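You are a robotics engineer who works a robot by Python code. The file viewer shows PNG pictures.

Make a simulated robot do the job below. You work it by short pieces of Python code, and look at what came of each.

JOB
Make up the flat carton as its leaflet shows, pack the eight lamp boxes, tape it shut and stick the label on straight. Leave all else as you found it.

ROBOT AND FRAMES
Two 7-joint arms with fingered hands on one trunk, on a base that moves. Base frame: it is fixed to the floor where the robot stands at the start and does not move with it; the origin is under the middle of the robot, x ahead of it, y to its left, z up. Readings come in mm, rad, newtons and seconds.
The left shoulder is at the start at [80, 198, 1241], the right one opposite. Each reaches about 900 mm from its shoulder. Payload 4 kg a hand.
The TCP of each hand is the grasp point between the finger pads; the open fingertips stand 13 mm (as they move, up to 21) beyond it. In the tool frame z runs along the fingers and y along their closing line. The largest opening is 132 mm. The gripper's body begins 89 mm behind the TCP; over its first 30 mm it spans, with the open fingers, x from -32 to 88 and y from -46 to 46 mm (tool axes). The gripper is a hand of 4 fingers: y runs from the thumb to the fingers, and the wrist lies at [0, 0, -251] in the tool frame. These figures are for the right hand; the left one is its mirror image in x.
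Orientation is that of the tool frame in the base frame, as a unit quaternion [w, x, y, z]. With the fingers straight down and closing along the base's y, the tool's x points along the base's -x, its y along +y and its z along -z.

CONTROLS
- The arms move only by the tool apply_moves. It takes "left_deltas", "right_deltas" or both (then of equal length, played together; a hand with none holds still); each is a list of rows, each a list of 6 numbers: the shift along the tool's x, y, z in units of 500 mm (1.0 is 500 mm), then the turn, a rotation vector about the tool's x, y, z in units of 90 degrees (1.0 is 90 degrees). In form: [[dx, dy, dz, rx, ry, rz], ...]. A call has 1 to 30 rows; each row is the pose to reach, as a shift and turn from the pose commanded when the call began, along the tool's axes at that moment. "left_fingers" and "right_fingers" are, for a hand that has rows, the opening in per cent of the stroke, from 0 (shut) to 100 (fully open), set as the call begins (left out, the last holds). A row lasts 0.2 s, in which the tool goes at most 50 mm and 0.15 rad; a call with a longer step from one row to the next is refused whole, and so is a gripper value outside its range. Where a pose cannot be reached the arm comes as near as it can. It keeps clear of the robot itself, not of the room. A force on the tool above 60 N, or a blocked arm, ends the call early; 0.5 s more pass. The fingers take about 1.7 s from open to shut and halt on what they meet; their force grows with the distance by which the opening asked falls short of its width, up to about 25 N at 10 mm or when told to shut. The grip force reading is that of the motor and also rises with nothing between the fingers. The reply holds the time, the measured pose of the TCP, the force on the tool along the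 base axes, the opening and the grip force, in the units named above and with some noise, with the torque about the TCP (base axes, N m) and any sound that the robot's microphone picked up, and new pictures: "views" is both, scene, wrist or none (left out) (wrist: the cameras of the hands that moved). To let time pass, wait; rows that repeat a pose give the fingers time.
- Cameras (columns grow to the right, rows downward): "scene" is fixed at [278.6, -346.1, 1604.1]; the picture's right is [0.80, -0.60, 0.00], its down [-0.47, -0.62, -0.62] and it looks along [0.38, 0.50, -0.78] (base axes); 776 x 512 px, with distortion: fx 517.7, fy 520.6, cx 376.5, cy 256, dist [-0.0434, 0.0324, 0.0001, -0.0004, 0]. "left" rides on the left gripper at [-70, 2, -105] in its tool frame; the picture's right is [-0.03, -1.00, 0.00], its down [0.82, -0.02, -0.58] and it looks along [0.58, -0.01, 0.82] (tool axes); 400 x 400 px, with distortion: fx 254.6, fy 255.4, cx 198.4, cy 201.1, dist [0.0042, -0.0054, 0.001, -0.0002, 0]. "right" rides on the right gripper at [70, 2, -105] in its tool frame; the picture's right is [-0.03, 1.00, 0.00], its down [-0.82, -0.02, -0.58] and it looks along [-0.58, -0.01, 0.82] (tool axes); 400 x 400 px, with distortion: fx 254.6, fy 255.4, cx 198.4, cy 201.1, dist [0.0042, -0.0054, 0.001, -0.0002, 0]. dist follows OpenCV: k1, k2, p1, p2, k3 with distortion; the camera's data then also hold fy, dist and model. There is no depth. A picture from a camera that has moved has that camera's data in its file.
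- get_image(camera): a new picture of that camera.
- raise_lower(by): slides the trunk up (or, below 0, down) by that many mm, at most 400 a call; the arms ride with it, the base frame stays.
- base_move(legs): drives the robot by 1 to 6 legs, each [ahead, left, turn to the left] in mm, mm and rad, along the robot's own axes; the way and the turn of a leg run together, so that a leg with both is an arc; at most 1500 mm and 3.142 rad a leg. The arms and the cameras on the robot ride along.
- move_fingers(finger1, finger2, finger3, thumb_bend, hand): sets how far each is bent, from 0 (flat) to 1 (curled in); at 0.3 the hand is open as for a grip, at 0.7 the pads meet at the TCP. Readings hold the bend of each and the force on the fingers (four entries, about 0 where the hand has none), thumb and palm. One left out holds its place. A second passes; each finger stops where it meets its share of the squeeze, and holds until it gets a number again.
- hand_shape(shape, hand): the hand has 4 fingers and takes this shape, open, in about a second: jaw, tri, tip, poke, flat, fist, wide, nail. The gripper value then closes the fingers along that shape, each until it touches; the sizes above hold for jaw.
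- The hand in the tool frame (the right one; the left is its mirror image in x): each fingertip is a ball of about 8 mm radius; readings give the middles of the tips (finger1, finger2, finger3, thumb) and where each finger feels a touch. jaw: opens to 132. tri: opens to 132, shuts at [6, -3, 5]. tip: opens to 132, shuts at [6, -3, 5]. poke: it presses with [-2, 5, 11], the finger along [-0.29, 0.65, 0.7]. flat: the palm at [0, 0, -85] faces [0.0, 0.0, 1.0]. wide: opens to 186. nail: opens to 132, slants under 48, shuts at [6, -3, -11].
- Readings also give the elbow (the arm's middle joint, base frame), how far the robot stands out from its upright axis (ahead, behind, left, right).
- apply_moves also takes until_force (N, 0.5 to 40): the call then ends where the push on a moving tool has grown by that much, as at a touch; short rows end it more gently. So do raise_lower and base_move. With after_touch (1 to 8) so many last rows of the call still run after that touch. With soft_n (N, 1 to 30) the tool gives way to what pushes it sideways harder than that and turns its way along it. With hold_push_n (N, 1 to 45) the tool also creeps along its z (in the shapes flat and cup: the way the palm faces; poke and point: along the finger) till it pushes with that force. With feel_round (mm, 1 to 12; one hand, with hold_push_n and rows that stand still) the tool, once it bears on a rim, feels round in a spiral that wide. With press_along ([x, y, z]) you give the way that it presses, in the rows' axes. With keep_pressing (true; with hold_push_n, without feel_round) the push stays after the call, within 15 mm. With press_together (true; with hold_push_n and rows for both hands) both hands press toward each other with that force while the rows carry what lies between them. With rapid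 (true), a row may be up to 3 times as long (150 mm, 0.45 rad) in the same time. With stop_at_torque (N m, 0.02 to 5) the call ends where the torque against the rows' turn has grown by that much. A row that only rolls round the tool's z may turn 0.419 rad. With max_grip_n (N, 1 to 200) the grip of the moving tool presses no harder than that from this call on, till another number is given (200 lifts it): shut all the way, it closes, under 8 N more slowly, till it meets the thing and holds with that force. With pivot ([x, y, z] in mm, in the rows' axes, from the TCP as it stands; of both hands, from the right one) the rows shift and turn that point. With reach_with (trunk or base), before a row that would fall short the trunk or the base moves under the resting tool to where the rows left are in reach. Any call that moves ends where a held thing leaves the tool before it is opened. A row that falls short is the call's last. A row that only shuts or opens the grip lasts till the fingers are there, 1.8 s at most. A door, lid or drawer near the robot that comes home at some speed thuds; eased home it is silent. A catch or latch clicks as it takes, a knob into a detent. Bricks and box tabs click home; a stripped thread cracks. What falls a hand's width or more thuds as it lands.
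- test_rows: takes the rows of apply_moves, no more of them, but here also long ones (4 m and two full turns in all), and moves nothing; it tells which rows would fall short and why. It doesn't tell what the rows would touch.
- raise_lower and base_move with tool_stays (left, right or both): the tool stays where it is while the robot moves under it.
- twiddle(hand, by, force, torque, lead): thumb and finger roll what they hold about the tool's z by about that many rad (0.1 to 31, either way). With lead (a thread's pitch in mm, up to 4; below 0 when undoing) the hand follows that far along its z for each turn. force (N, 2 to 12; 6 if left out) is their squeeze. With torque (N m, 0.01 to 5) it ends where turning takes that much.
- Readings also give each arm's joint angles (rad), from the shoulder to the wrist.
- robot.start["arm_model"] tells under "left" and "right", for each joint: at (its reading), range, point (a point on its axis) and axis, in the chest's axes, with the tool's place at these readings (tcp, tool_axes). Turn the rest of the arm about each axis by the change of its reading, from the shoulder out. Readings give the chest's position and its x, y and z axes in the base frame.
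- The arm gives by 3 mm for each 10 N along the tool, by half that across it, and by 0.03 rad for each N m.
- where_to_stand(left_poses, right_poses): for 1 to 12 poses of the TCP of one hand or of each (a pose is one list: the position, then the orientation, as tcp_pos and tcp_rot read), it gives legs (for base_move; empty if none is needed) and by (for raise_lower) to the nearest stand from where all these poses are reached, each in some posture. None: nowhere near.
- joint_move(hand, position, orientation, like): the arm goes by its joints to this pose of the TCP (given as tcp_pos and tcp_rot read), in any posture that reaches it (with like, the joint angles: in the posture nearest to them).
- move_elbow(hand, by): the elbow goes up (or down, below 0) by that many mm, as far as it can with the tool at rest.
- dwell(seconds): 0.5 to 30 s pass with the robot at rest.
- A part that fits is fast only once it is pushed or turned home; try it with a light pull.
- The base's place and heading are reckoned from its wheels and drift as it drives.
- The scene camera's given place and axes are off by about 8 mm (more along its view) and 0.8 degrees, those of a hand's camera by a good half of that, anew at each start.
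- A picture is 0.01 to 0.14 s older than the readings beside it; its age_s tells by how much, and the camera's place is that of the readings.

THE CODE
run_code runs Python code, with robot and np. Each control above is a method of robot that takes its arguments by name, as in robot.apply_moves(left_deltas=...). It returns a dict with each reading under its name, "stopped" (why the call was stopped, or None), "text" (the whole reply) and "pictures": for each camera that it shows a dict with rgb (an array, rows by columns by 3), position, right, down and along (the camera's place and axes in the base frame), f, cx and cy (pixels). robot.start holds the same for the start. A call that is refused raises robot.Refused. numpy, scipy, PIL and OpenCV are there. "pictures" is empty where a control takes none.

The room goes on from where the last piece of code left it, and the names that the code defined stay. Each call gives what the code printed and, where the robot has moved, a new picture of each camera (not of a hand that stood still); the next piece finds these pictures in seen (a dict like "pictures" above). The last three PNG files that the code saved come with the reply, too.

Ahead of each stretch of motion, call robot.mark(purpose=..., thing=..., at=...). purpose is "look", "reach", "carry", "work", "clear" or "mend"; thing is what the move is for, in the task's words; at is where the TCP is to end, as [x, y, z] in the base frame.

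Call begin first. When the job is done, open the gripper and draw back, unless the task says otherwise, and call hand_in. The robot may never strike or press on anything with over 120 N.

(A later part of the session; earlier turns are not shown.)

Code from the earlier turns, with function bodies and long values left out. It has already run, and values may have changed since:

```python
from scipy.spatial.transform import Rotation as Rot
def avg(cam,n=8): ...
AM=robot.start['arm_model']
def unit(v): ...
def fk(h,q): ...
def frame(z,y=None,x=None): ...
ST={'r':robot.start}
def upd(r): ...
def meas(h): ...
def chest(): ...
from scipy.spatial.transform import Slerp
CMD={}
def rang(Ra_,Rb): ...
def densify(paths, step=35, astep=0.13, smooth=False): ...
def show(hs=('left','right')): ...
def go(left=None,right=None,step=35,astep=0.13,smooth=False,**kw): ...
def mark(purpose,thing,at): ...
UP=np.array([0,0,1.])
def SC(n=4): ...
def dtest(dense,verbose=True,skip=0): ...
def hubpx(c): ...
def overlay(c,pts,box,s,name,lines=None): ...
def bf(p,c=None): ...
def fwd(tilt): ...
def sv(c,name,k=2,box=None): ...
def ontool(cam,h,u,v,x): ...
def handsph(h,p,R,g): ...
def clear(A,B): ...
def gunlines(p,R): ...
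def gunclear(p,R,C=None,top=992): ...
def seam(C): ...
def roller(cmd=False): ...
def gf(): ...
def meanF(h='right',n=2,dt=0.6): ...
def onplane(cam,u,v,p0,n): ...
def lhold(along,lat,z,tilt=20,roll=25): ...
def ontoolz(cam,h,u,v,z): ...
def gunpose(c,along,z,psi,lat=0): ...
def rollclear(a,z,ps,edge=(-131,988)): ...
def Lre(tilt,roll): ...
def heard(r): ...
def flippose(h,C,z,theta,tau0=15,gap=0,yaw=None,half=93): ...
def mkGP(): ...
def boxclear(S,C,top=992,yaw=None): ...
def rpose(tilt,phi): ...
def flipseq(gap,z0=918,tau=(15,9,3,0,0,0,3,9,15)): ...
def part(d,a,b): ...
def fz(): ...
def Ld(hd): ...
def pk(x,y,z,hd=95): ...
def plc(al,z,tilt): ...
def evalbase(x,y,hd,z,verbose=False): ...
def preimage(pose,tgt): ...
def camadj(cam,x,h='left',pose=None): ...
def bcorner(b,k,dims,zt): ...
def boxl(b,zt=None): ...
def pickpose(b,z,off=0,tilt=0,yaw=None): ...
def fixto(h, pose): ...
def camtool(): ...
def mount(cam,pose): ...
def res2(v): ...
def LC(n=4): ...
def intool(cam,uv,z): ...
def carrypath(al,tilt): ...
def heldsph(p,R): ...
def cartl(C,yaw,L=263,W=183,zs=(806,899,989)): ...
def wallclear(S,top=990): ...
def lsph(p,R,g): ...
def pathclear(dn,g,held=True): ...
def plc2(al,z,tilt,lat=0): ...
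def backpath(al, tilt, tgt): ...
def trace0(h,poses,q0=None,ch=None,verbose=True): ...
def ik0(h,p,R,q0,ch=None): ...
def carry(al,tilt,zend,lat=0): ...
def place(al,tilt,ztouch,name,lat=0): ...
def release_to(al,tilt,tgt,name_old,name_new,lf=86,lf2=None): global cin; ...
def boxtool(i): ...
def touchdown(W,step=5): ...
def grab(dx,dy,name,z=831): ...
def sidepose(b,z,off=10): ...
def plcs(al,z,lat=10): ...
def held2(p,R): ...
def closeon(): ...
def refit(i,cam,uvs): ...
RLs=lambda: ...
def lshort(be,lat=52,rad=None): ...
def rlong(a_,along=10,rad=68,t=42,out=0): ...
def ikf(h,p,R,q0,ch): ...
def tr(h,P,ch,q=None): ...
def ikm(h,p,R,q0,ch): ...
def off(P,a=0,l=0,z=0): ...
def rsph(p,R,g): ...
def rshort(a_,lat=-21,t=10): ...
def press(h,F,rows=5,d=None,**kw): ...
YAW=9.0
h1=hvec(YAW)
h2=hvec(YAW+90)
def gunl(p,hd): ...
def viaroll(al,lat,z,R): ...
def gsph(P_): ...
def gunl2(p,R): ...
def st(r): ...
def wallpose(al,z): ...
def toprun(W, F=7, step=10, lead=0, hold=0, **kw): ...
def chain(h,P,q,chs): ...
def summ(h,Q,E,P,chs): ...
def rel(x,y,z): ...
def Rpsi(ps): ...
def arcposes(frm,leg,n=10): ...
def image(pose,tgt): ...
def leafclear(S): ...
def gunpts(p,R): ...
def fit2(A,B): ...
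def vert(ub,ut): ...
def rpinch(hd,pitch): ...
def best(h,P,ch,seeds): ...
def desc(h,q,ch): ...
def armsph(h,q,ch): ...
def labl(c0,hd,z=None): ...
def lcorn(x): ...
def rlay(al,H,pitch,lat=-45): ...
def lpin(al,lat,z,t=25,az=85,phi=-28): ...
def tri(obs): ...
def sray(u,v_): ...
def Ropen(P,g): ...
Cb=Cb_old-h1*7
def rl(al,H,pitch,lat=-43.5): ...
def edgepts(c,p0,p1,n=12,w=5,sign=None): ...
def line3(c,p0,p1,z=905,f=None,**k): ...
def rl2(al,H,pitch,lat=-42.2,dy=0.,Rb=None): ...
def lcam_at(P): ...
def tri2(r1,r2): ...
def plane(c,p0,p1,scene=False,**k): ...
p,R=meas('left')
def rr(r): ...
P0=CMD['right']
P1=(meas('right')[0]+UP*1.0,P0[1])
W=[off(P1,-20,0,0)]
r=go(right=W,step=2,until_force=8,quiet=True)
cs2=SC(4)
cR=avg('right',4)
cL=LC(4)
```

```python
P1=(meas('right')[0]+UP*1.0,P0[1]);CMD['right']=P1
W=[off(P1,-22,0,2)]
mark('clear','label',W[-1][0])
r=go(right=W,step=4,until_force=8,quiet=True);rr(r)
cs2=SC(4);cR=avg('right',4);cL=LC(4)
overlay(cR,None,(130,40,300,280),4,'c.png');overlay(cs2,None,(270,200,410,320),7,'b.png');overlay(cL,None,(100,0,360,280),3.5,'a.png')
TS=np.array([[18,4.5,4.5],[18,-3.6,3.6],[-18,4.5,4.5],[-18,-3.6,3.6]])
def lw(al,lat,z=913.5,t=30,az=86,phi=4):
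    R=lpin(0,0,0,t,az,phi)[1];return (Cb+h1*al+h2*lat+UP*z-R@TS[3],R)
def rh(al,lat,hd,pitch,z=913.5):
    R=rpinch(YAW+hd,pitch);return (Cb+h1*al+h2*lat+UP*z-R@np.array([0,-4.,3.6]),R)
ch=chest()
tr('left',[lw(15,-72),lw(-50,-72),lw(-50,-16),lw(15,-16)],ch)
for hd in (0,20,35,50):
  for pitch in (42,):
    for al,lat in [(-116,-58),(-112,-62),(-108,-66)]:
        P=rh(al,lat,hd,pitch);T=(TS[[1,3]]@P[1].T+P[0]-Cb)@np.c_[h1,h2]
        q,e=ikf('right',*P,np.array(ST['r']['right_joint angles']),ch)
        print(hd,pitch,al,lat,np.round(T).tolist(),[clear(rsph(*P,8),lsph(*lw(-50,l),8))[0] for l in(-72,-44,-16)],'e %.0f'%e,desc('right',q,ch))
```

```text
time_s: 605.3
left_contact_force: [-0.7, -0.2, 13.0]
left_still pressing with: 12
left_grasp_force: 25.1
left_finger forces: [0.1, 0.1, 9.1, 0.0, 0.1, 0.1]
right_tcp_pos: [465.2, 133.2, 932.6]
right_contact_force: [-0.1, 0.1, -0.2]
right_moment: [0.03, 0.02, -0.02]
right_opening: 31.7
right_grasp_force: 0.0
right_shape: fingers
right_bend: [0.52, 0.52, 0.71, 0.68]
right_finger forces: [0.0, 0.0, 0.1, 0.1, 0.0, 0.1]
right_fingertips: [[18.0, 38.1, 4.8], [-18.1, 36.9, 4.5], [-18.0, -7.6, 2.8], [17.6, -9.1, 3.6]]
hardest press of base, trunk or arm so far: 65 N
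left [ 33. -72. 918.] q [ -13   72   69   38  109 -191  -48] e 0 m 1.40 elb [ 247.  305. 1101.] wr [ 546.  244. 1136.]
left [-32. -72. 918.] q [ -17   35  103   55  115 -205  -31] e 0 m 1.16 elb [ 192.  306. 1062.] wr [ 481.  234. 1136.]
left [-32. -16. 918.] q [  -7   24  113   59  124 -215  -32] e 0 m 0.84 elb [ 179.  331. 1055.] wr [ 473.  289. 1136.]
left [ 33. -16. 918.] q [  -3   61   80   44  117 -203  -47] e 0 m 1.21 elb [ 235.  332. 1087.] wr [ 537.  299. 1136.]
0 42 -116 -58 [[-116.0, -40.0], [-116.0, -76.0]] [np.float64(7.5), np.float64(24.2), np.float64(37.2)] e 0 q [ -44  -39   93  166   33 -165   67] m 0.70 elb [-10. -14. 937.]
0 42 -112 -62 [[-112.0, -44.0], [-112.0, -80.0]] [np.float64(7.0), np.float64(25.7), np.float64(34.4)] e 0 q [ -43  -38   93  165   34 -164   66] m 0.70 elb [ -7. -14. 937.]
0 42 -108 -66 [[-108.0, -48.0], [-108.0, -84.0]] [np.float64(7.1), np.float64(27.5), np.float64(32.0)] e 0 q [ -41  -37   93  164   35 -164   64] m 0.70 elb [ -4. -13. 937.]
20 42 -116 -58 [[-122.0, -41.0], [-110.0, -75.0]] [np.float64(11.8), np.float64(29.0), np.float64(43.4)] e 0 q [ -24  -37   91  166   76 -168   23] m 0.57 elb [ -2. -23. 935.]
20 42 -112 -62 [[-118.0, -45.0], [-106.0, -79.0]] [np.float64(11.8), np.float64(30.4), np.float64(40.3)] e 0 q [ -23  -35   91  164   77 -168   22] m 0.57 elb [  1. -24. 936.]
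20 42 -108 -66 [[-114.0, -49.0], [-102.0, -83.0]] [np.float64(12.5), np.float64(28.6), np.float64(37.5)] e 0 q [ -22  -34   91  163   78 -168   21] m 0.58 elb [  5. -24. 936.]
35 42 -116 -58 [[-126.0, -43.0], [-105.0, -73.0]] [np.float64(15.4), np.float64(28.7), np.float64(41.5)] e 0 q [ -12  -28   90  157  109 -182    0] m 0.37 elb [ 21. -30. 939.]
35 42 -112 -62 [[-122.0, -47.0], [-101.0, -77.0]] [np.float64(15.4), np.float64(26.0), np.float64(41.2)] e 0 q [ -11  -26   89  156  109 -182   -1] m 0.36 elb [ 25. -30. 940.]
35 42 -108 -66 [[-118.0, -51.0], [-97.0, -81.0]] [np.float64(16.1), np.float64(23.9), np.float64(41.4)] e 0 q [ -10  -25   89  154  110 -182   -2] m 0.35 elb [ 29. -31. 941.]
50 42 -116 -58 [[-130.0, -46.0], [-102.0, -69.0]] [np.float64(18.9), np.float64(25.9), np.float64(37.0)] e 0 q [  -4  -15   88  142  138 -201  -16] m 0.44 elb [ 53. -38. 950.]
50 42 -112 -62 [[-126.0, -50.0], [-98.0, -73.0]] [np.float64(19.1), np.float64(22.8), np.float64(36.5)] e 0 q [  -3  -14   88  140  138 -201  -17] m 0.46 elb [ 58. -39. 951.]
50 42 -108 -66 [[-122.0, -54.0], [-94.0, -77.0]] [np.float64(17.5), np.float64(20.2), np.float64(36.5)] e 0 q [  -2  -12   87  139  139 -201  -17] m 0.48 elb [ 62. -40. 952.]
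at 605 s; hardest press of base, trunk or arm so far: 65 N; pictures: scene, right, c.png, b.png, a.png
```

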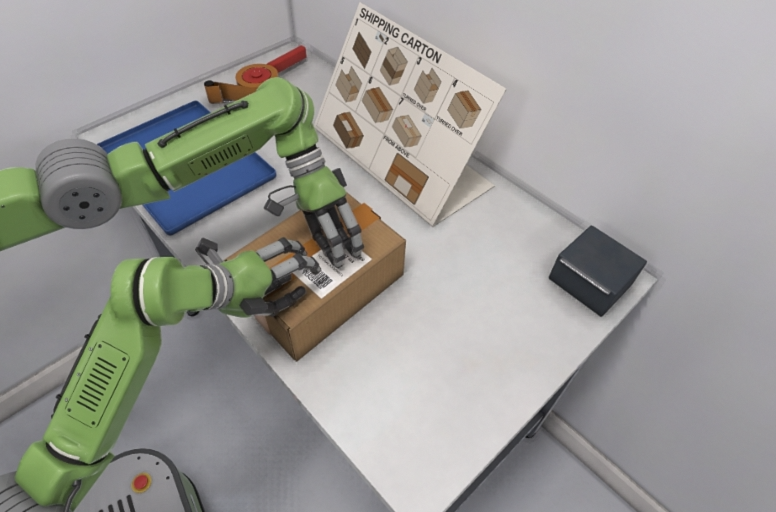

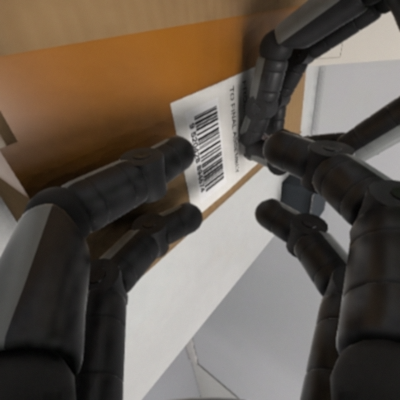

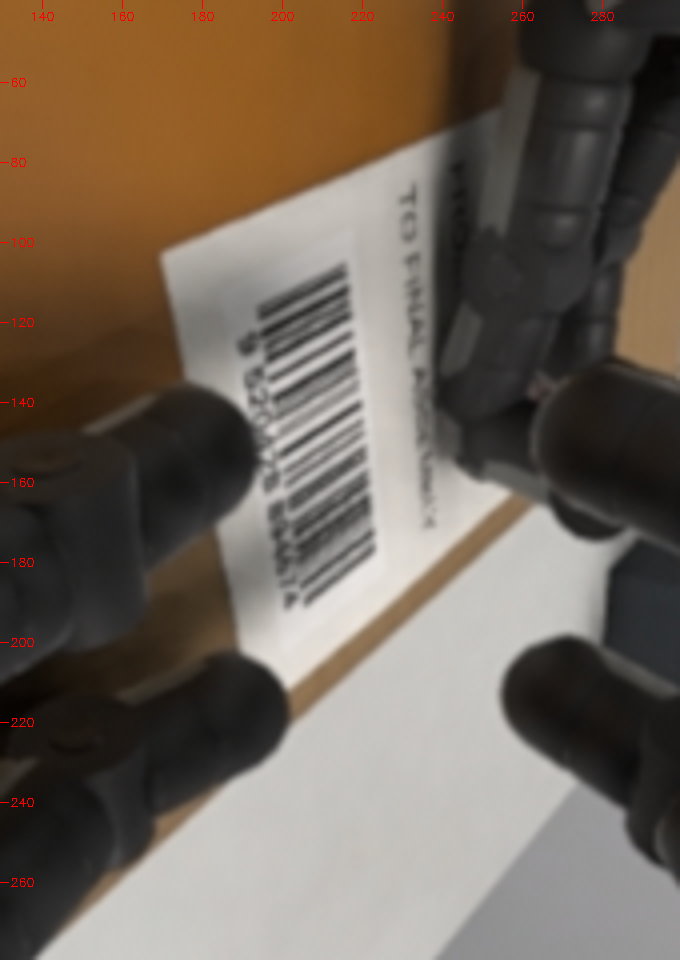

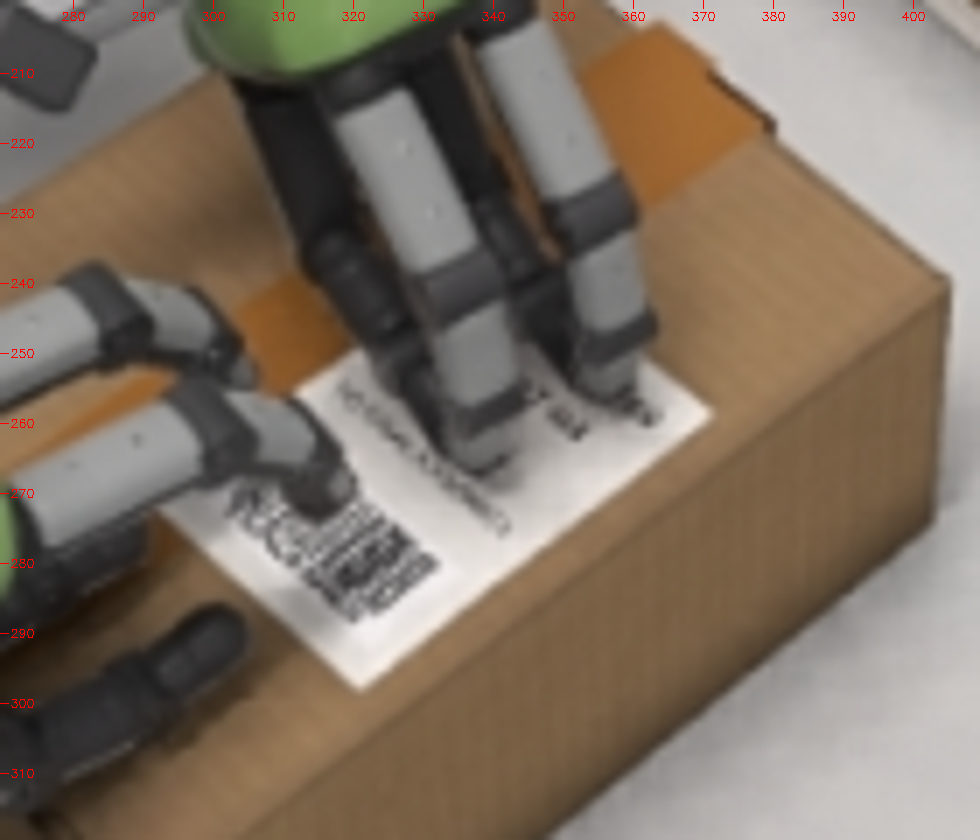

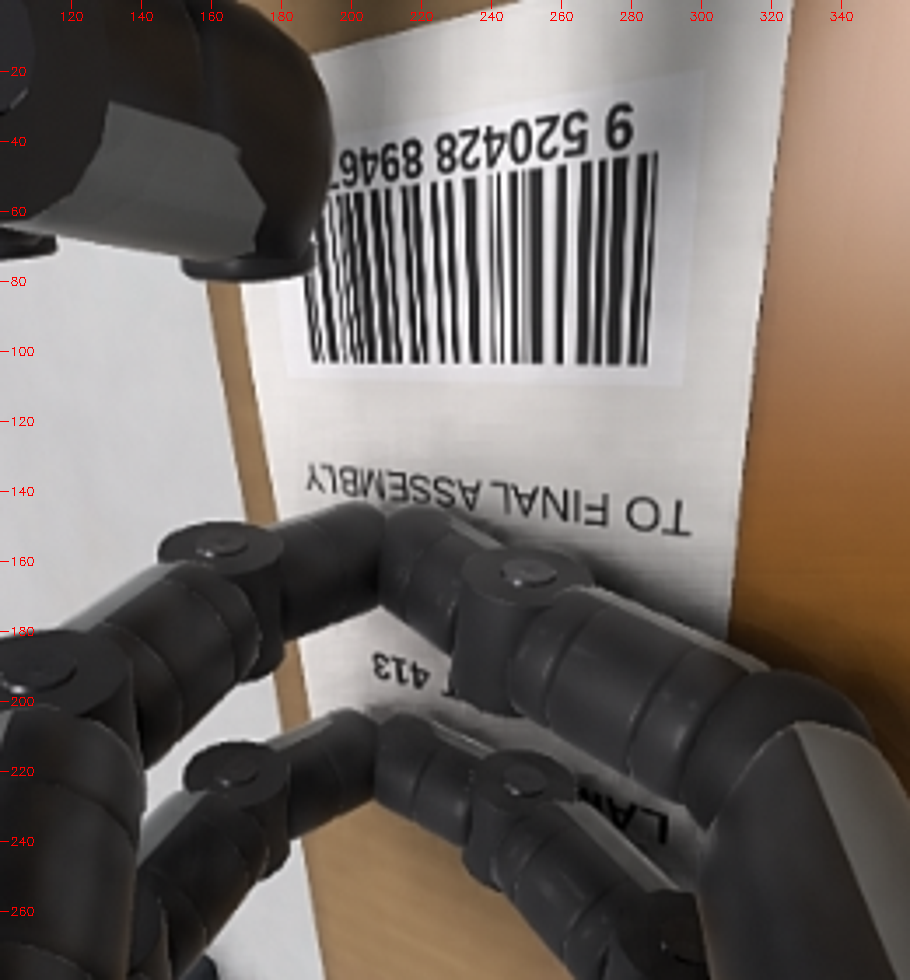

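```python
RHp=rh(-114,-60,20,44,917)
mark('reach','carton',RHp[0])
r=go(right=[rh(-98,-54,12,43,927),RHp],rf=0,step=16,astep=0.1,smooth=True,quiet=True)
r=press('right',14,5,keep_pressing=True)
print(r['right_fingertips'],r['right_touch'])
pL,RL_=meas('left');CMD['left']=(pL,CMD['left'][1])
zt=(pL+CMD['left'][1]@TS[3])[2];print('tip z',zt)
W=[lw(-12,-45,zt-0.5),lw(-49,-45,zt-0.5),lw(-49,-71,zt-0.5),lw(15,-71,zt-0.5)]
mark('work','label',W[-1][0])
a=CMD['left'][1].T@(-UP)
r=go(left=W,step=11,astep=0.07,hold_push_n=8,press_along=[float(x) for x in a],keep_pressing=True,quiet=True)
show();print(r['left_fingertips'],r['left_touch'])
p,R=meas('left');print((np.array(r['left_fingertips'])@R.T+p-Cb)@np.c_[h1,h2,UP])
cs2=SC(4);cL=LC(4)
overlay(cs2,None,(240,200,420,370),5,'b.png');overlay(cL,None,(100,0,400,300),3,'a.png')
```

```text
left p [564.7 140.7 918.4] err [-0.1  0.  -0.5] z [  2. -62. -79.] x [100.   1.   2.] F [0.6, 0.3, 11.3] M [0.21, -0.14, 0.01] open 0.0 ff [0.0, 0.0, 9.6, 0.0, 0.1, 0.0] q [-0.04, 0.77, 0.62, 0.35, 1.31, -1.98, -0.73]
right p [426.1 109.9 917.3] err [0. 0. 0.] z [ 64.  34. -69.] x [-48.  88.  -1.] F [-4.3, -1.3, 12.5] M [-0.27, 0.11, -0.11] open 0.0 ff [0.0, 0.1, 13.0, 0.0, 0.1, 0.0] q [-0.24, -0.36, 0.96, 1.6, 0.76, -1.71, 0.25]
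t 608.8 stopped None
[[18.7, 7.3, 4.3], [-18.4, 10.3, 6.2], [-17.7, -0.7, 3.3], [18.1, -3.0, 5.4]] [None, None, [-18.9, -21.3, -2.8], None]
tip z 913.1945748522331
left p [570.1 120.4 916.9] err [0. 0. 0.] z [ 11. -49. -86.] x [98. 22. -0.] F [-2.9, -0.7, 8.7] M [-0.04, 0.05, -0.01] open 0.0 ff [0.1, 0.0, 0.0, 0.0, 0.0, 0.0] q [-0.13, 0.71, 0.72, 0.37, 1.09, -1.9, -0.48]
right p [426.  109.8 916.9] err [-0.1 -0.1 -0.4] z [ 64.  34. -69.] x [-48.  88.  -1.] F [-5.9, -1.3, 13.6] M [-0.3, 0.17, -0.16] open 0.0 ff [0.0, 0.1, 13.3, 0.1, 0.1, 0.0] q [-0.24, -0.36, 0.96, 1.6, 0.76, -1.71, 0.25]
t 612.6 stopped None
Traceback (most recent call last):
  File "code321", line 12, in <module>
    show();print(r['left_fingertips'],r['left_touch'])
                                      ~^^^^^^^^^^^^^^
KeyError: 'left_touch'
at 613 s; hardest press of base, trunk or arm so far: 65 N; pictures: scene, right, left
```

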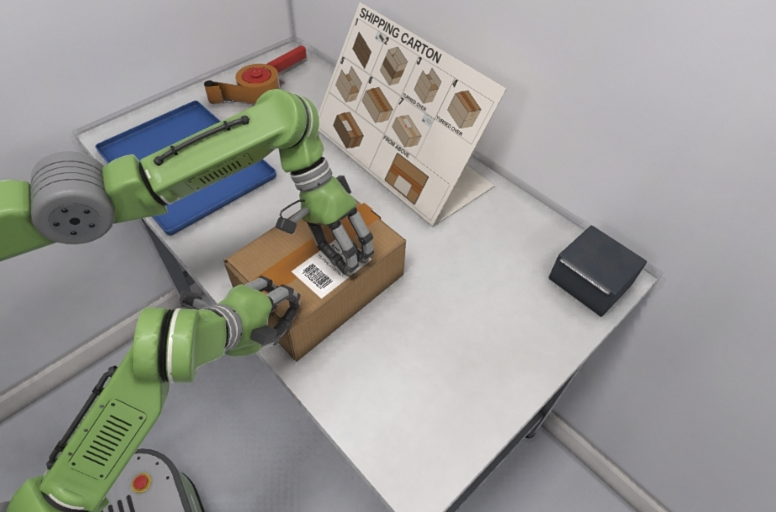

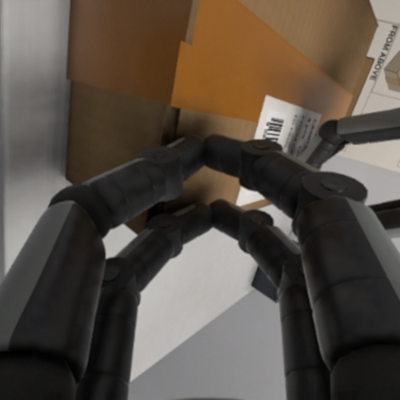

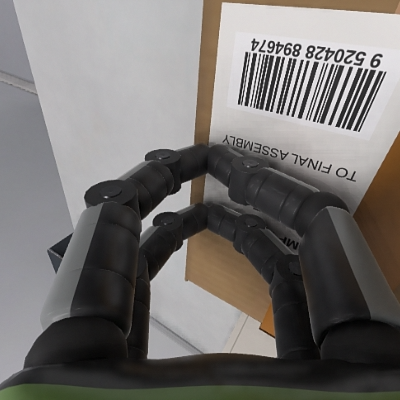

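```python
pL,RL_=meas('left');Rw=lw(0,0)[1];CMD['left']=(pL,Rw)
zt=(pL+Rw@TS[3])[2];print('tip',bf(pL+Rw@TS[3],Cb))
W=[lw(15,-17,zt),lw(-49,-17,zt),lw(-49,-38,zt)]
print([clear(rsph(*meas('right'),8),lsph(*w,8))[0] for w in W])
mark('work','label',W[-1][0])
a=Rw.T@(-UP)
r=go(left=W,step=11,hold_push_n=8,press_along=[float(x) for x in a],quiet=True)
show()
p,R=meas('left');print((np.array(r['left_fingertips'])@R.T+p-Cb)@np.c_[h1,h2,UP])
cs2=SC(4);cL=LC(4);cR=avg('right',4)
overlay(cs2,None,(240,200,420,370),5,'b.png');overlay(cL,None,(100,0,400,300),3,'a.png');overlay(cR,None,(40,0,400,280),2.6,'c.png')
```

```text
tip [ 11.2 -72.5 912. ]
[np.float64(85.5), np.float64(43.3), np.float64(34.2)]
left p [506.7 147.8 919.4] err [0. 0. 0.] z [ 12. -49. -86.] x [97. 22.  0.] F [-0.4, 3.1, 7.4] M [0.03, 0.02, -0.01] open 0.0 ff [0.0, 0.0, 0.0, 0.1, 0.0, 0.0] q [-0.1, 0.28, 1.13, 0.51, 1.19, -2.07, -0.35]
right p [426.1 109.8 916.9] err [ 0.  -0.1 -0.4] z [ 64.  34. -69.] x [-48.  88.  -1.] F [-6.8, -2.4, 14.0] M [-0.3, 0.15, -0.16] open 0.0 ff [0.1, 0.0, 13.5, 0.0, 0.0, 0.0] q [-0.24, -0.36, 0.96, 1.6, 0.76, -1.71, 0.25]
t 615.8 stopped None
[[-46.4 -44.3 918. ]
 [-10.6 -41.2 917. ]
 [-11.4 -33.1 914.8]
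 [-47.1 -36.  914.7]]
at 616 s; hardest press of base, trunk or arm so far: 65 N; pictures: scene, left, b.png, a.png, c.png
```

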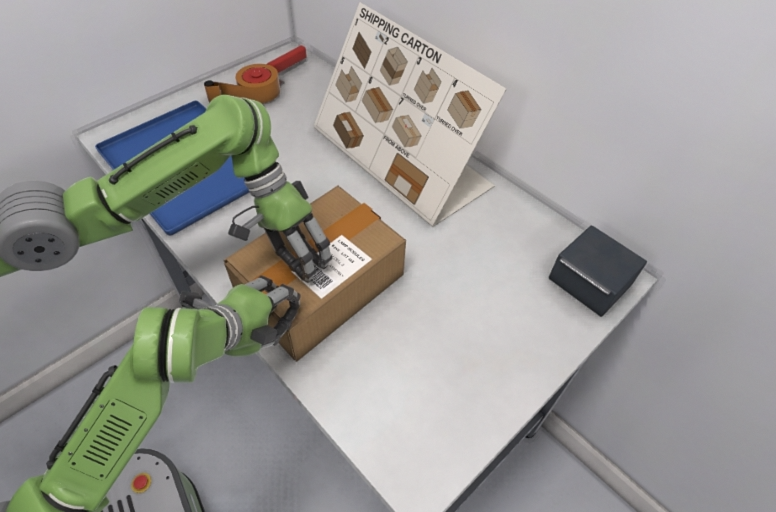

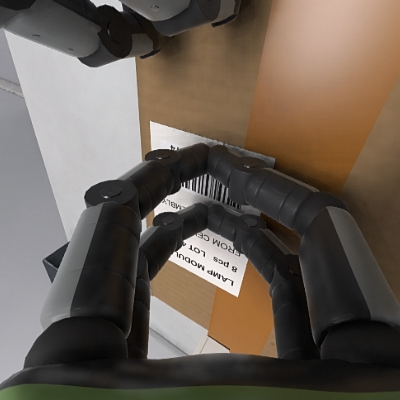

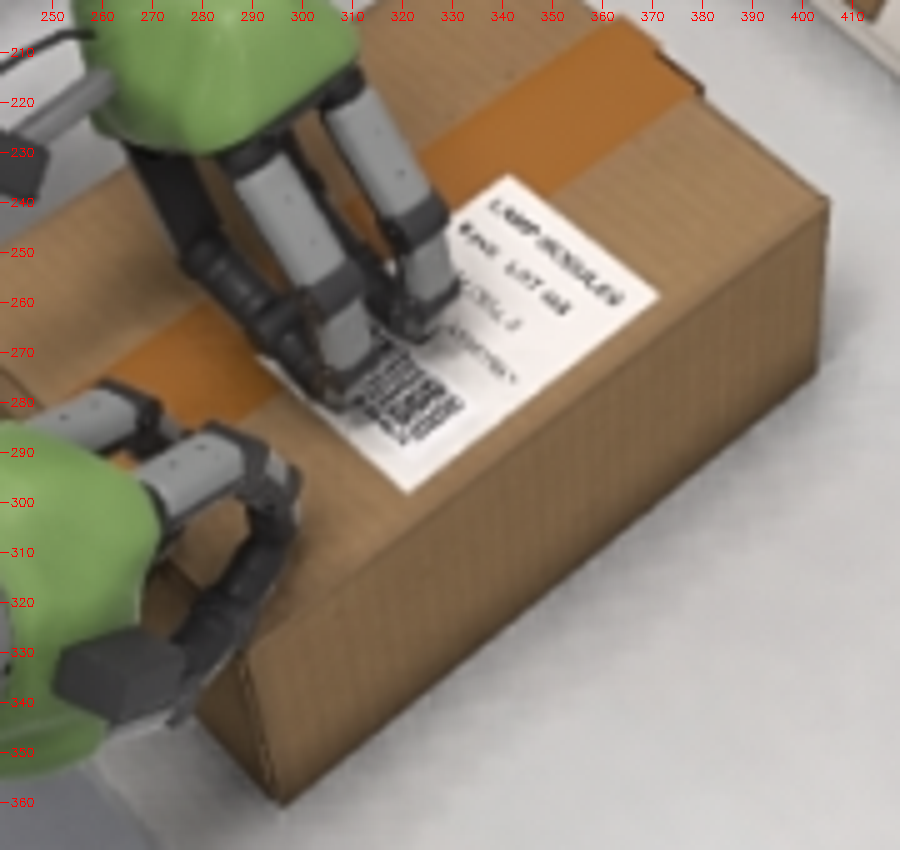

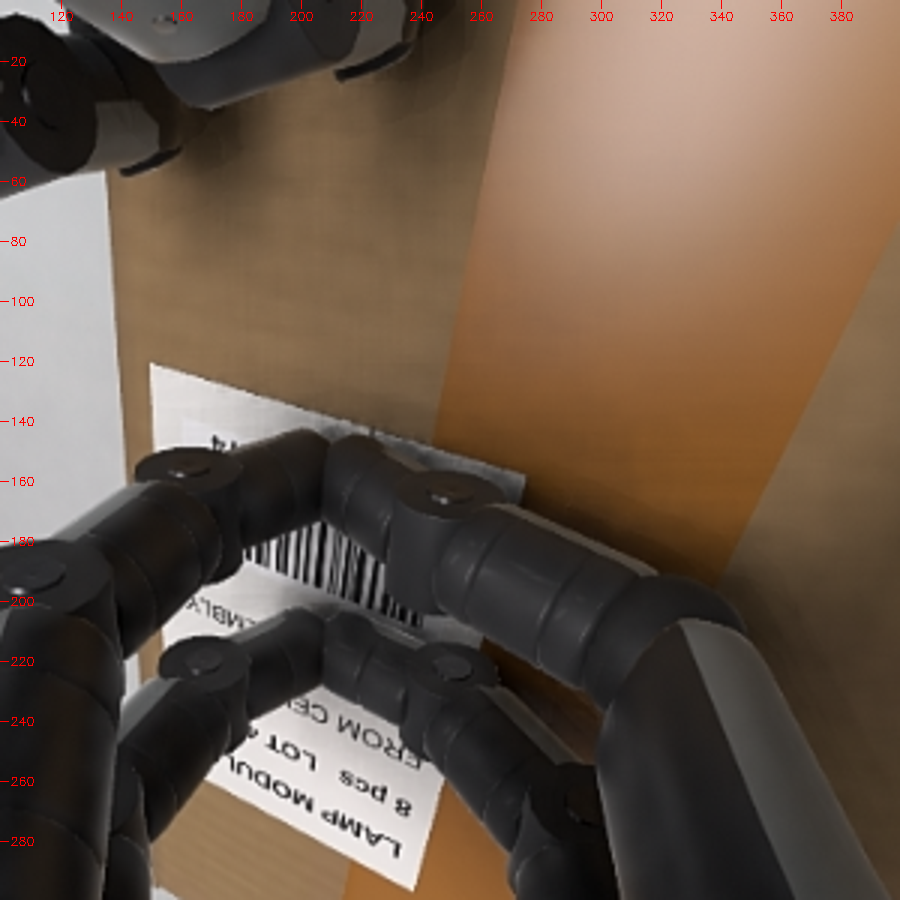

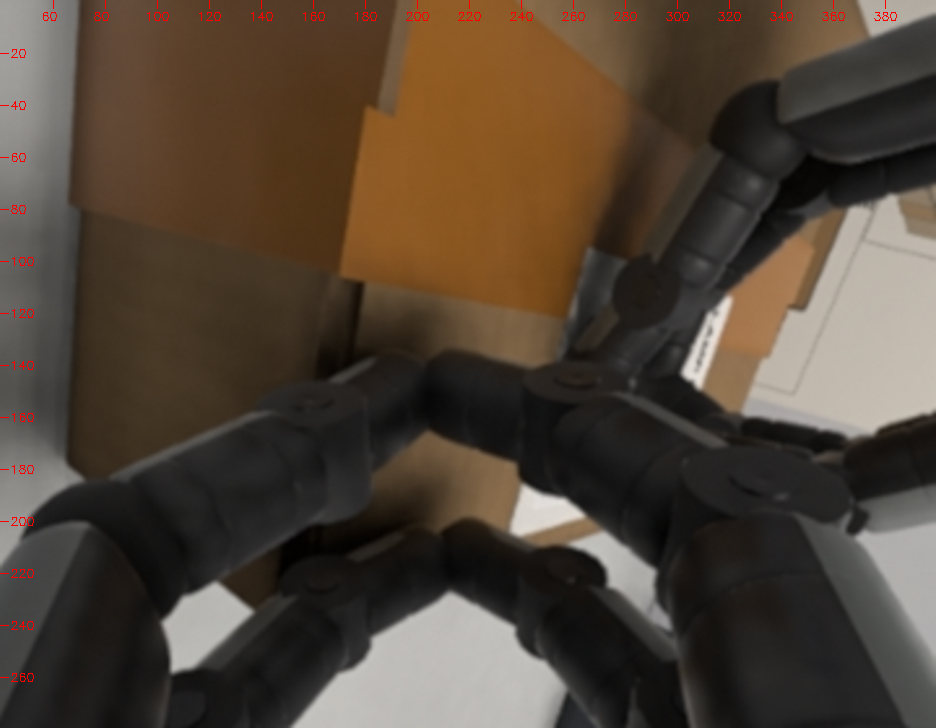

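```python
print('S label right',line3(cs2,(369.5,260),(324,296),f=1,w=2.5,n=30),'\nS label far',line3(cs2,(344,236.2),(369.5,256.5),f=1,w=2.5,n=20),'\nS carton',line3(cs2,(400,244),(300,321.2),f=1,w=2.5,n=30))
for uv in[(341.3,234.2),(371.6,258.5),(321,298.3)]:
    o,d=sray(*uv);print(uv,bf(o+d*(905-o[2])/d[2],Cb))
pL,RL_=meas('left');qL=np.array(ST['r']['left_joint angles']);ch=chest()
cL=LC(2)
TGT=np.array([Cb+h1*133+h2*l+UP*z for l in(-25,25) for z in(900,850,815)])
rng=np.random.default_rng(0);out=[]
rg=np.array(AM['left']['range'])
cam_t=RL_.T@(np.array(cL['position'])-pL);ax=[RL_.T@np.array(cL[k]) for k in('right','down','along')]
for it in range(60000):
    q=np.array([rng.uniform(-0.5,0.5),rng.uniform(0.3,1.5),rng.uniform(0,1.2),rng.uniform(0.3,0.8),rng.uniform(-0.5,2.6),rng.uniform(-2.7,-0.5),rng.uniform(-2.8,2.8)])
    p,R,pts=fk('left',q);p=ch[0]+ch[1]@p;R=ch[1]@R
    c=p+R@cam_t;b=bf(c,Cb)
    if b[0]<165: continue
    D=(TGT-c)@R;Z=D@ax[2]
    if Z.min()<60: continue
    u=198+254.6*(D@ax[0])/Z;v=201+255*(D@ax[1])/Z
    if u.min()<15 or u.max()>385 or v.min()<10 or v.max()>335: continue
    S=lsph(p,R,74)
    if boxclear(S,Cb,905)<35 or S[:,2].min()<880: continue
    d=np.linalg.norm(TGT[2]-c);gz=np.degrees(np.arcsin((b[0]-133)/d))
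    So=S[:60];occ=0
    for T in TGT:
        e=unit(T-c);w=So[:,:3]-c;occ+=(np.linalg.norm(w-np.outer(w@e,e),axis=1)<10).any()
    if occ>1 or gz<9: continue
    out.append((np.degrees(rang(R,RL_)),gz,d,q,p,R,occ,(S[:,0]+S[:,3]).max()))
out.sort(key=lambda t:t[0]);print(len(out))
for o in out[:25]: print('rot %.0f graze %.0f d %.0f'%o[:3],'q',np.round(o[3]*100).astype(int),'p',np.round(o[4]),'z',np.round(o[5][:,2]*100),'x',np.round(o[5][:,0]*100),o[6],'xmax %.0f'%o[7])
```

```text
S label right mid [ -1.2 -84.6] ends [ 51.8 -84. ] [-52.4 -85.1] ang 0.6 rms 0.09 
S label far mid [ 56.4 -46. ] ends [ 56.1 -13.4] [ 56.7 -78. ] ang 0.6 rms 0.01 
S carton mid [ -1.8 -95. ] ends [115.  -95.1] [-110.2  -93. ] ang 0.1 rms 0.69
(341.3, 234.2) [ 56.3  -6.4 905. ]
(371.6, 258.5) [ 56.8 -83.5 905. ]
(321, 298.3) [-58.8 -85.1 905. ]
47
rot 134 graze 9 d 390 q [  33  106    8   57  156 -144  109] p [ 719.  334. 1024.] z [ 60. -73. -33.] x [-48.   1. -88.] 0 xmax 789
rot 138 graze 9 d 467 q [  36  125    5   43  172 -149  115] p [ 727.  344. 1114.] z [ 59. -78. -21.] x [-48. -13. -87.] 0 xmax 798
rot 141 graze 11 d 434 q [ -11  138    7   49   18 -130  184] p [ 778.  247. 1110.] z [ 75.   2. -66.] x [-63.  30. -72.] 0 xmax 818
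rot 142 graze 10 d 328 q [  15  100   27   65   90 -189  179] p [670. 338. 963.] z [ 37. -26. -89.] x [-85.  30. -44.] 0 xmax 726
rot 143 graze 15 d 367 q [   4  115   26   43   52 -131  167] p [ 759.  299. 1019.] z [ 65. -16. -74.] x [-71.  22. -67.] 1 xmax 806
rot 145 graze 12 d 405 q [  34  127    3   32  108 -146  259] p [712. 413. 957.] z [ 51. -46. -73.] x [-60. -80.   8.] 0 xmax 782
rot 146 graze 11 d 378 q [  32   97   15   54  160 -129  115] p [ 730.  331. 1014.] z [ 67. -70. -24.] x [-52. -21. -83.] 0 xmax 793
rot 147 graze 9 d 402 q [  41  101   12   53  161 -151  128] p [700. 381. 996.] z [ 60. -72. -34.] x [-63. -16. -76.] 0 xmax 762
rot 149 graze 10 d 392 q [  30  105   27   43  161 -163  155] p [ 693.  298. 1052.] z [ 47. -80. -38.] x [-74. -12. -66.] 0 xmax 756
rot 149 graze 11 d 365 q [  39  107   11   37  168 -148  238] p [701. 366. 987.] z [ 58. -75. -31.] x [-70. -65.  28.] 1 xmax 758
rot 151 graze 10 d 371 q [   2  130   21   39   98 -181  202] p [ 683.  224. 1048.] z [ 34. -41. -85.] x [-90.  13. -42.] 0 xmax 733
rot 152 graze 12 d 437 q [  35  115   16   50  114 -153  260] p [ 722.  415. 1011.] z [ 59. -46. -66.] x [-64. -77.  -3.] 0 xmax 783
rot 154 graze 15 d 328 q [   6  112   25   36   95 -127  173] p [ 742.  222. 1000.] z [ 58. -51. -64.] x [-77.  -9. -63.] 0 xmax 789
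rot 155 graze 10 d 346 q [  28   79   42   58  125 -138  251] p [710. 335. 974.] z [ 64. -58. -50.] x [-67. -75.   1.] 1 xmax 764
rot 158 graze 10 d 506 q [  27  113   44   42  116 -146  182] p [ 744.  350. 1148.] z [ 70. -51. -50.] x [-67. -23. -70.] 0 xmax 789
rot 158 graze 11 d 531 q [  30  122   15   68   81 -141  182] p [ 765.  451. 1123.] z [ 78. -19. -59.] x [-62. -14. -78.] 1 xmax 796
rot 161 graze 11 d 480 q [  31  107   30   62  108 -149  257] p [ 741.  402. 1090.] z [ 71. -41. -56.] x [-61. -76. -22.] 0 xmax 791
rot 161 graze 9 d 474 q [  44   95   42   36  158 -138  149] p [ 721.  421. 1064.] z [ 72. -64. -27.] x [-62. -41. -67.] 0 xmax 770
rot 162 graze 11 d 446 q [  34   88   49   48  115 -123  232] p [ 747.  407. 1046.] z [ 78. -44. -44.] x [-57. -78. -24.] 0 xmax 790
rot 163 graze 10 d 347 q [ -14  145    2   33   47 -164  229] p [ 698.  206. 1023.] z [ 41.  -7. -91.] x [-91.  -3. -41.] 0 xmax 741
rot 163 graze 15 d 351 q [  19  119    5   56  110 -154  252] p [721. 301. 999.] z [ 51. -53. -68.] x [-78. -62. -10.] 0 xmax 776
rot 164 graze 14 d 504 q [  26  141    6   40  114 -130  179] p [ 775.  349. 1144.] z [ 72. -51. -47.] x [-67. -34. -66.] 0 xmax 815
rot 164 graze 14 d 403 q [  28  113   11   55  104 -140  237] p [739. 384. 990.] z [ 63. -43. -65.] x [-70. -68. -23.] 0 xmax 791
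rot 165 graze 14 d 291 q [  13   84   43   43  115 -123  176] p [721. 247. 959.] z [ 61. -59. -53.] x [-78. -30. -55.] 0 xmax 762
rot 166 graze 10 d 481 q [  13  135    4   71   74 -174  274] p [ 735.  354. 1115.] z [ 61. -16. -78.] x [-66. -64. -39.] 0 xmax 793
at 616 s; hardest press of base, trunk or arm so far: 65 N; pictures: none, as the robot has not moved
```

```python
pR,RR=meas('right')
CMD['left']=(pL,Rw);CMD['right']=(pR,RHp[1])
Rk=frame([0.56,-0.36,-0.74],x=[-0.77,0.08,-0.63]);pk_=np.array([738,275,1030.])
c=pk_+Rk@cam_t;D=(TGT-c)@Rk;Z=D@ax[2];print(bf(c,Cb),np.round(198+254.6*(D@ax[0])/Z),np.round(201+255*(D@ax[1])/Z))
L1=(pL+UP*45,Rw);R1=(pR+UP*45-h1*10,RHp[1])
sl=Slerp([0,1],Rot.from_matrix([Rw,Rk]))
WL=[(np.array([560,185,1015.]),sl(0.22).as_matrix()),(np.array([650,240,1040.]),sl(0.6).as_matrix()),(pk_,Rk)]
WR=[(np.array([405,50,1000.]),rpinch(22,40)),(np.array([395,-50,1020.]),rpinch(10,36)),(np.array([390,-130,1025.]),rpinch(0,33))]
sv_=dict(CMD);CMD['left']=L1;CMD['right']=R1
Dn=densify({'left':WL,'right':WR},35,0.14,True);print(len(Dn['left']))
tr('left',Dn['left'][::2]+[Dn['left'][-1]],ch);tr('right',Dn['right'][::4]+[Dn['right'][-1]],ch)
print([ (boxclear(lsph(*a,74),Cb,905),leafclear(lsph(*a,74)),boxclear(rsph(*b,74),Cb,905),int(clear(lsph(*a,74),rsph(*b,74))[0])) for a,b in zip(Dn['left'],Dn['right'])])
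CMD.update(sv_)
print(dtest({'left':[L1]+Dn['left'],'right':[R1]+Dn['right']}))
```

```text
[ 222.4   94.5 1158.9] [269. 250. 239. 231. 217. 209.] [250. 246. 244. 271. 264. 260.]
19
left [-15. -28. 980.] q [  -7   40  119   39  127 -215  -17] e 0 m 1.00 elb [ 197.  327. 1102.] wr [ 488.  286. 1193.]
left [  13.  -15. 1005.] q [  -1   50  117   31  129 -210    2] e 0 m 1.10 elb [ 210.  340. 1122.] wr [ 503.  315. 1210.]
left [  41.   -2. 1020.] q [   3   57  113   26  128 -201   19] e 0 m 1.17 elb [ 219.  350. 1134.] wr [ 515.  339. 1216.]
left [  68.   10. 1029.] q [   7   64  108   21  126 -192   36] e 0 m 1.23 elb [ 227.  359. 1144.] wr [ 525.  358. 1219.]
left [  95.   22. 1037.] q [  10   70  104   17  121 -181   54] e 0 m 1.29 elb [ 234.  366. 1153.] wr [ 534.  373. 1220.]
left [ 122.   32. 1040.] q [  11   76   98   13  115 -170   73] e 0 m 1.36 elb [ 241.  370. 1161.] wr [ 543.  381. 1219.]
left [ 147.   39. 1040.] q [  11   83   92    9  107 -159   93] e 0 m 1.42 elb [ 249.  371. 1170.] wr [ 552.  383. 1218.]
left [ 172.   45. 1039.] q [  11   92   83    5   98 -148  115] e 0 m 1.52 elb [ 259.  370. 1182.] wr [ 564.  380. 1217.]
left [ 196.   50. 1036.] q [  10  105   68    3   89 -139  138] e 0 m 1.64 elb [ 272.  367. 1195.] wr [ 578.  375. 1218.]
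left [ 219.   54. 1030.] q [   8  124   42    5   79 -129  163] e 0 m 1.83 elb [ 289.  363. 1212.] wr [ 596.  366. 1217.]
left [ 219.   54. 1030.] q [   8  124   42    5   79 -129  163] e 0 m 1.83 elb [ 289.  363. 1212.] wr [ 596.  366. 1217.]
right [-130.  -74.  973.] q [ -21  -40  110  163   85 -189   36] e 0 m 0.51 elb [  8. -24. 958.] wr [ 250.   10. 1145.]
right [-148. -127. 1004.] q [  -9  -48  115  175   88 -191   39] e 0 m 0.12 elb [ -7. -33. 958.] wr [ 222.  -30. 1164.]
right [-163. -183. 1016.] q [   5  -52  115  181   90 -190   38] e 0 m 0.08 elb [-18. -39. 957.] wr [ 203.  -67. 1169.]
right [-175. -232. 1022.] q [  17  -54  114  185   90 -186   35] e 0 m 0.06 elb [-24. -43. 954.] wr [ 191.  -97. 1167.]
right [-184. -273. 1025.] q [  27  -53  112  187   89 -183   33] e 0 m 0.06 elb [-27. -46. 952.] wr [ 182. -121. 1164.]
right [-188. -292. 1025.] q [  31  -53  110  187   88 -180   32] e 0 m 0.06 elb [-28. -47. 950.] wr [ 179. -130. 1162.]
[(19, 290, 28, 32), (31, 287, 41, 59), (41, 263, 51, 80), (49, 251, 58, 103), (54, 237, 66, 127), (60, 224, 74, 153), (66, 212, 84, 174), (72, 200, 94, 190), (77, 189, 105, 207), (83, 179, 115, 225), (87, 169, 124, 242), (92, 159, 134, 260), (96, 151, 143, 279), (100, 143, 152, 299), (105, 134, 161, 320), (109, 125, 169, 342), (112, 117, 178, 361), (117, 109, 185, 379), (124, 102, 193, 397)]
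SELF CLEARANCE right -0.41
False
at 616 s; hardest press of base, trunk or arm so far: 65 N; pictures: scene
```

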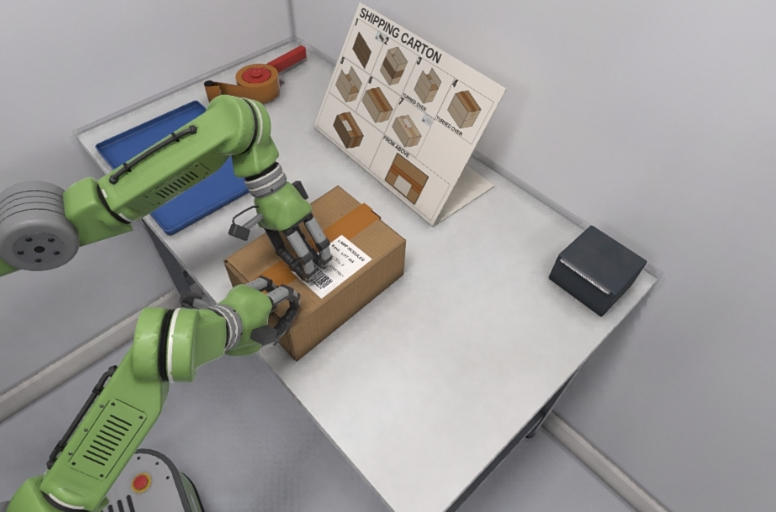

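```python
pk_=np.array([726,275,998.])
c=pk_+Rk@cam_t;D=(TGT-c)@Rk;Z=D@ax[2];print(bf(c,Cb),np.round(198+254.6*(D@ax[0])/Z),np.round(201+255*(D@ax[1])/Z))
L1=(pL+UP*42,Rw);R1=(pR+UP*42,RHp[1])
WL=[(np.array([560,185,995.]),sl(0.22).as_matrix()),(np.array([645,240,1005.]),sl(0.6).as_matrix()),(pk_,Rk)]
WR=[(np.array([445,50,995.]),rpinch(20,44)),(np.array([462,-50,1015.]),rpinch(8,44)),(np.array([465,-140,1020.]),rpinch(-4,44))]
sv_=dict(CMD);CMD['left']=L1;CMD['right']=R1
Dn=densify({'left':WL,'right':WR},35,0.14,True);print(len(Dn['left']))
tr('left',Dn['left'][::3]+[Dn['left'][-1]],ch);tr('right',Dn['right'][::4]+[Dn['right'][-1]],ch)
print([ (boxclear(lsph(*a,74),Cb,905),leafclear(lsph(*a,74)),boxclear(rsph(*b,74),Cb,905),int(clear(lsph(*a,74),rsph(*b,74))[0])) for a,b in zip(Dn['left'],Dn['right'])])
CMD.update(sv_)
print(dtest({'left':[L1]+Dn['left'],'right':[R1]+Dn['right']}))
```

```text
[ 210.6   96.4 1126.9] [283. 259. 246. 240. 223. 213.] [242. 239. 237. 265. 258. 254.]
19
left [-15. -28. 972.] q [  -7   39  118   41  126 -214  -18] e 0 m 0.99 elb [ 196.  328. 1098.] wr [ 488.  286. 1185.]
left [ 27.  -8. 994.] q [   1   51  113   31  127 -203    8] e 0 m 1.10 elb [ 213.  345. 1117.] wr [ 509.  327. 1195.]
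left [  67.   11. 1001.] q [   7   58  107   25  123 -187   32] e 0 m 1.17 elb [ 223.  359. 1126.] wr [ 523.  358. 1190.]
left [ 105.   28. 1005.] q [  10   65  102   19  117 -171   59] e 0 m 1.24 elb [ 232.  368. 1135.] wr [ 534.  377. 1186.]
left [ 141.   40. 1005.] q [  11   73   95   13  106 -155   90] e 0 m 1.32 elb [ 241.  371. 1146.] wr [ 546.  383. 1183.]
left [ 175.   49. 1003.] q [  10   85   84    6   93 -140  124] e 0 m 1.45 elb [ 255.  369. 1163.] wr [ 562.  378. 1183.]
left [207.  56. 998.] q [   8  106   59    3   78 -128  162] e 0 m 1.65 elb [ 277.  363. 1185.] wr [ 584.  366. 1185.]
left [207.  56. 998.] q [   8  106   59    4   78 -128  162] e 0 m 1.65 elb [ 277.  363. 1185.] wr [ 584.  366. 1185.]
right [-112.  -76.  970.] q [ -22  -32  109  156   83 -188   37] e 0 m 0.59 elb [ 26. -21. 961.] wr [ 270.   14. 1144.]
right [-105. -134.  998.] q [ -12  -29  115  152   84 -196   45] e 0 m 0.36 elb [ 42. -29. 975.] wr [ 276.  -19. 1173.]
right [-103. -192. 1011.] q [  -1  -25  118  148   85 -199   48] e 0 m 0.35 elb [ 52. -41. 982.] wr [ 282.  -56. 1186.]
right [-106. -244. 1017.] q [   8  -22  118  146   84 -200   50] e 0 m 0.37 elb [ 57. -52. 986.] wr [ 283.  -87. 1191.]
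right [-112. -291. 1020.] q [  16  -20  118  144   81 -199   52] e 0 m 0.40 elb [ 61. -63. 989.] wr [ 284. -115. 1194.]
right [-115. -313. 1020.] q [  19  -18  117  142   79 -199   53] e 0 m 0.41 elb [ 63. -68. 990.] wr [ 285. -127. 1195.]
[(12, 286, 14, 13), (19, 281, 21, 35), (25, 255, 26, 63), (30, 241, 33, 88), (32, 227, 42, 111), (34, 213, 53, 132), (38, 200, 64, 155), (41, 187, 76, 177), (45, 176, 88, 190), (49, 166, 99, 203), (53, 156, 110, 216), (57, 147, 121, 230), (61, 140, 132, 245), (65, 133, 142, 262), (70, 124, 152, 280), (74, 116, 162, 300), (78, 109, 172, 320), (82, 103, 182, 341), (89, 97, 191, 358)]
True
at 616 s; hardest press of base, trunk or arm so far: 65 N; pictures: scene
```

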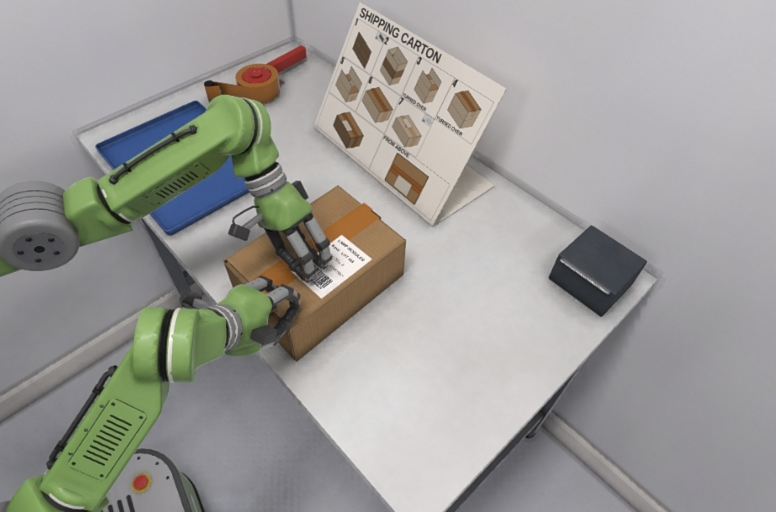

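```python
L1=(pL+UP*52,Rw);R1=(pR+UP*55,RHp[1])
mark('clear','carton',L1[0])
r=go(left=[L1],right=[R1],step=28,quiet=True)
CMD['left']=(meas('left')[0]+UP*1.5,Rw);CMD['right']=(meas('right')[0]+UP*1.0,RHp[1]);show()
mark('look','tape',pk_)
r=go(left=WL,right=WR,step=35,astep=0.14,smooth=True,lf=100,rf=100,max_grip_n=200)
cL=LC(6);cs2=SC(6)
overlay(cL,None,(0,0,400,400),2.2,'a.png');overlay(cL,None,(150,150,350,330),5,'c.png',lines=[np.array([Cb+h1*133+h2*l+UP*z for l in(-93,93)]) for z in(800,850,904)]);overlay(cs2,None,(210,170,420,370),4.5,'b.png')
```

```text
left p [507.9 147.9 962. ] err [ 0.   0.  -1.5] z [ 11. -49. -86.] x [98. 22. -0.] F [-0.2, -0.3, 0.2] M [0.03, 0.01, 0.01] open 0.0 ff [0.1, 0.1, 0.0, 0.0, 0.0, 0.0] q [-0.1, 0.33, 1.22, 0.45, 1.25, -2.17, -0.26]
right p [425.8 110.5 966.3] err [ 0.  0. -1.] z [ 63.  35. -69.] x [-49.  87.   0.] F [0.1, 0.7, -1.1] M [-0.03, -0.01, 0.01] open 0.0 ff [0.0, 0.1, 0.0, 0.1, 0.0, 0.0] q [-0.24, -0.35, 1.09, 1.58, 0.84, -1.88, 0.36]
t 617.4 stopped None
left p [725.6 274.5 999.1] err [-0.4 -0.5  1.1] z [ 57. -36. -74.] x [-77.   8. -63.] F [-0.3, 0.0, -1.6] M [0.0, -0.02, -0.02] open 131.9 ff [0.1, 0.0, 0.0, 0.1, 0.0, 0.0] q [0.08, 0.99, 0.68, 0.06, 0.79, -1.32, 1.65]
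right p [ 466.5 -140.1 1016.6] err [ 1.5 -0.1 -3.4] z [ 72.  -5. -70.] x [  7. 100.   0.] F [-0.1, -0.2, -0.6] M [-0.03, -0.02, -0.05] open 131.1 ff [0.1, 0.0, 0.0, 0.1, 0.0, 0.0] q [0.2, -0.24, 1.27, 1.37, 0.79, -1.96, 0.51]
t 622.2 stopped None
at 622 s; hardest press of base, trunk or arm so far: 65 N; pictures: scene, right, left, a.png, c.png, b.png
```

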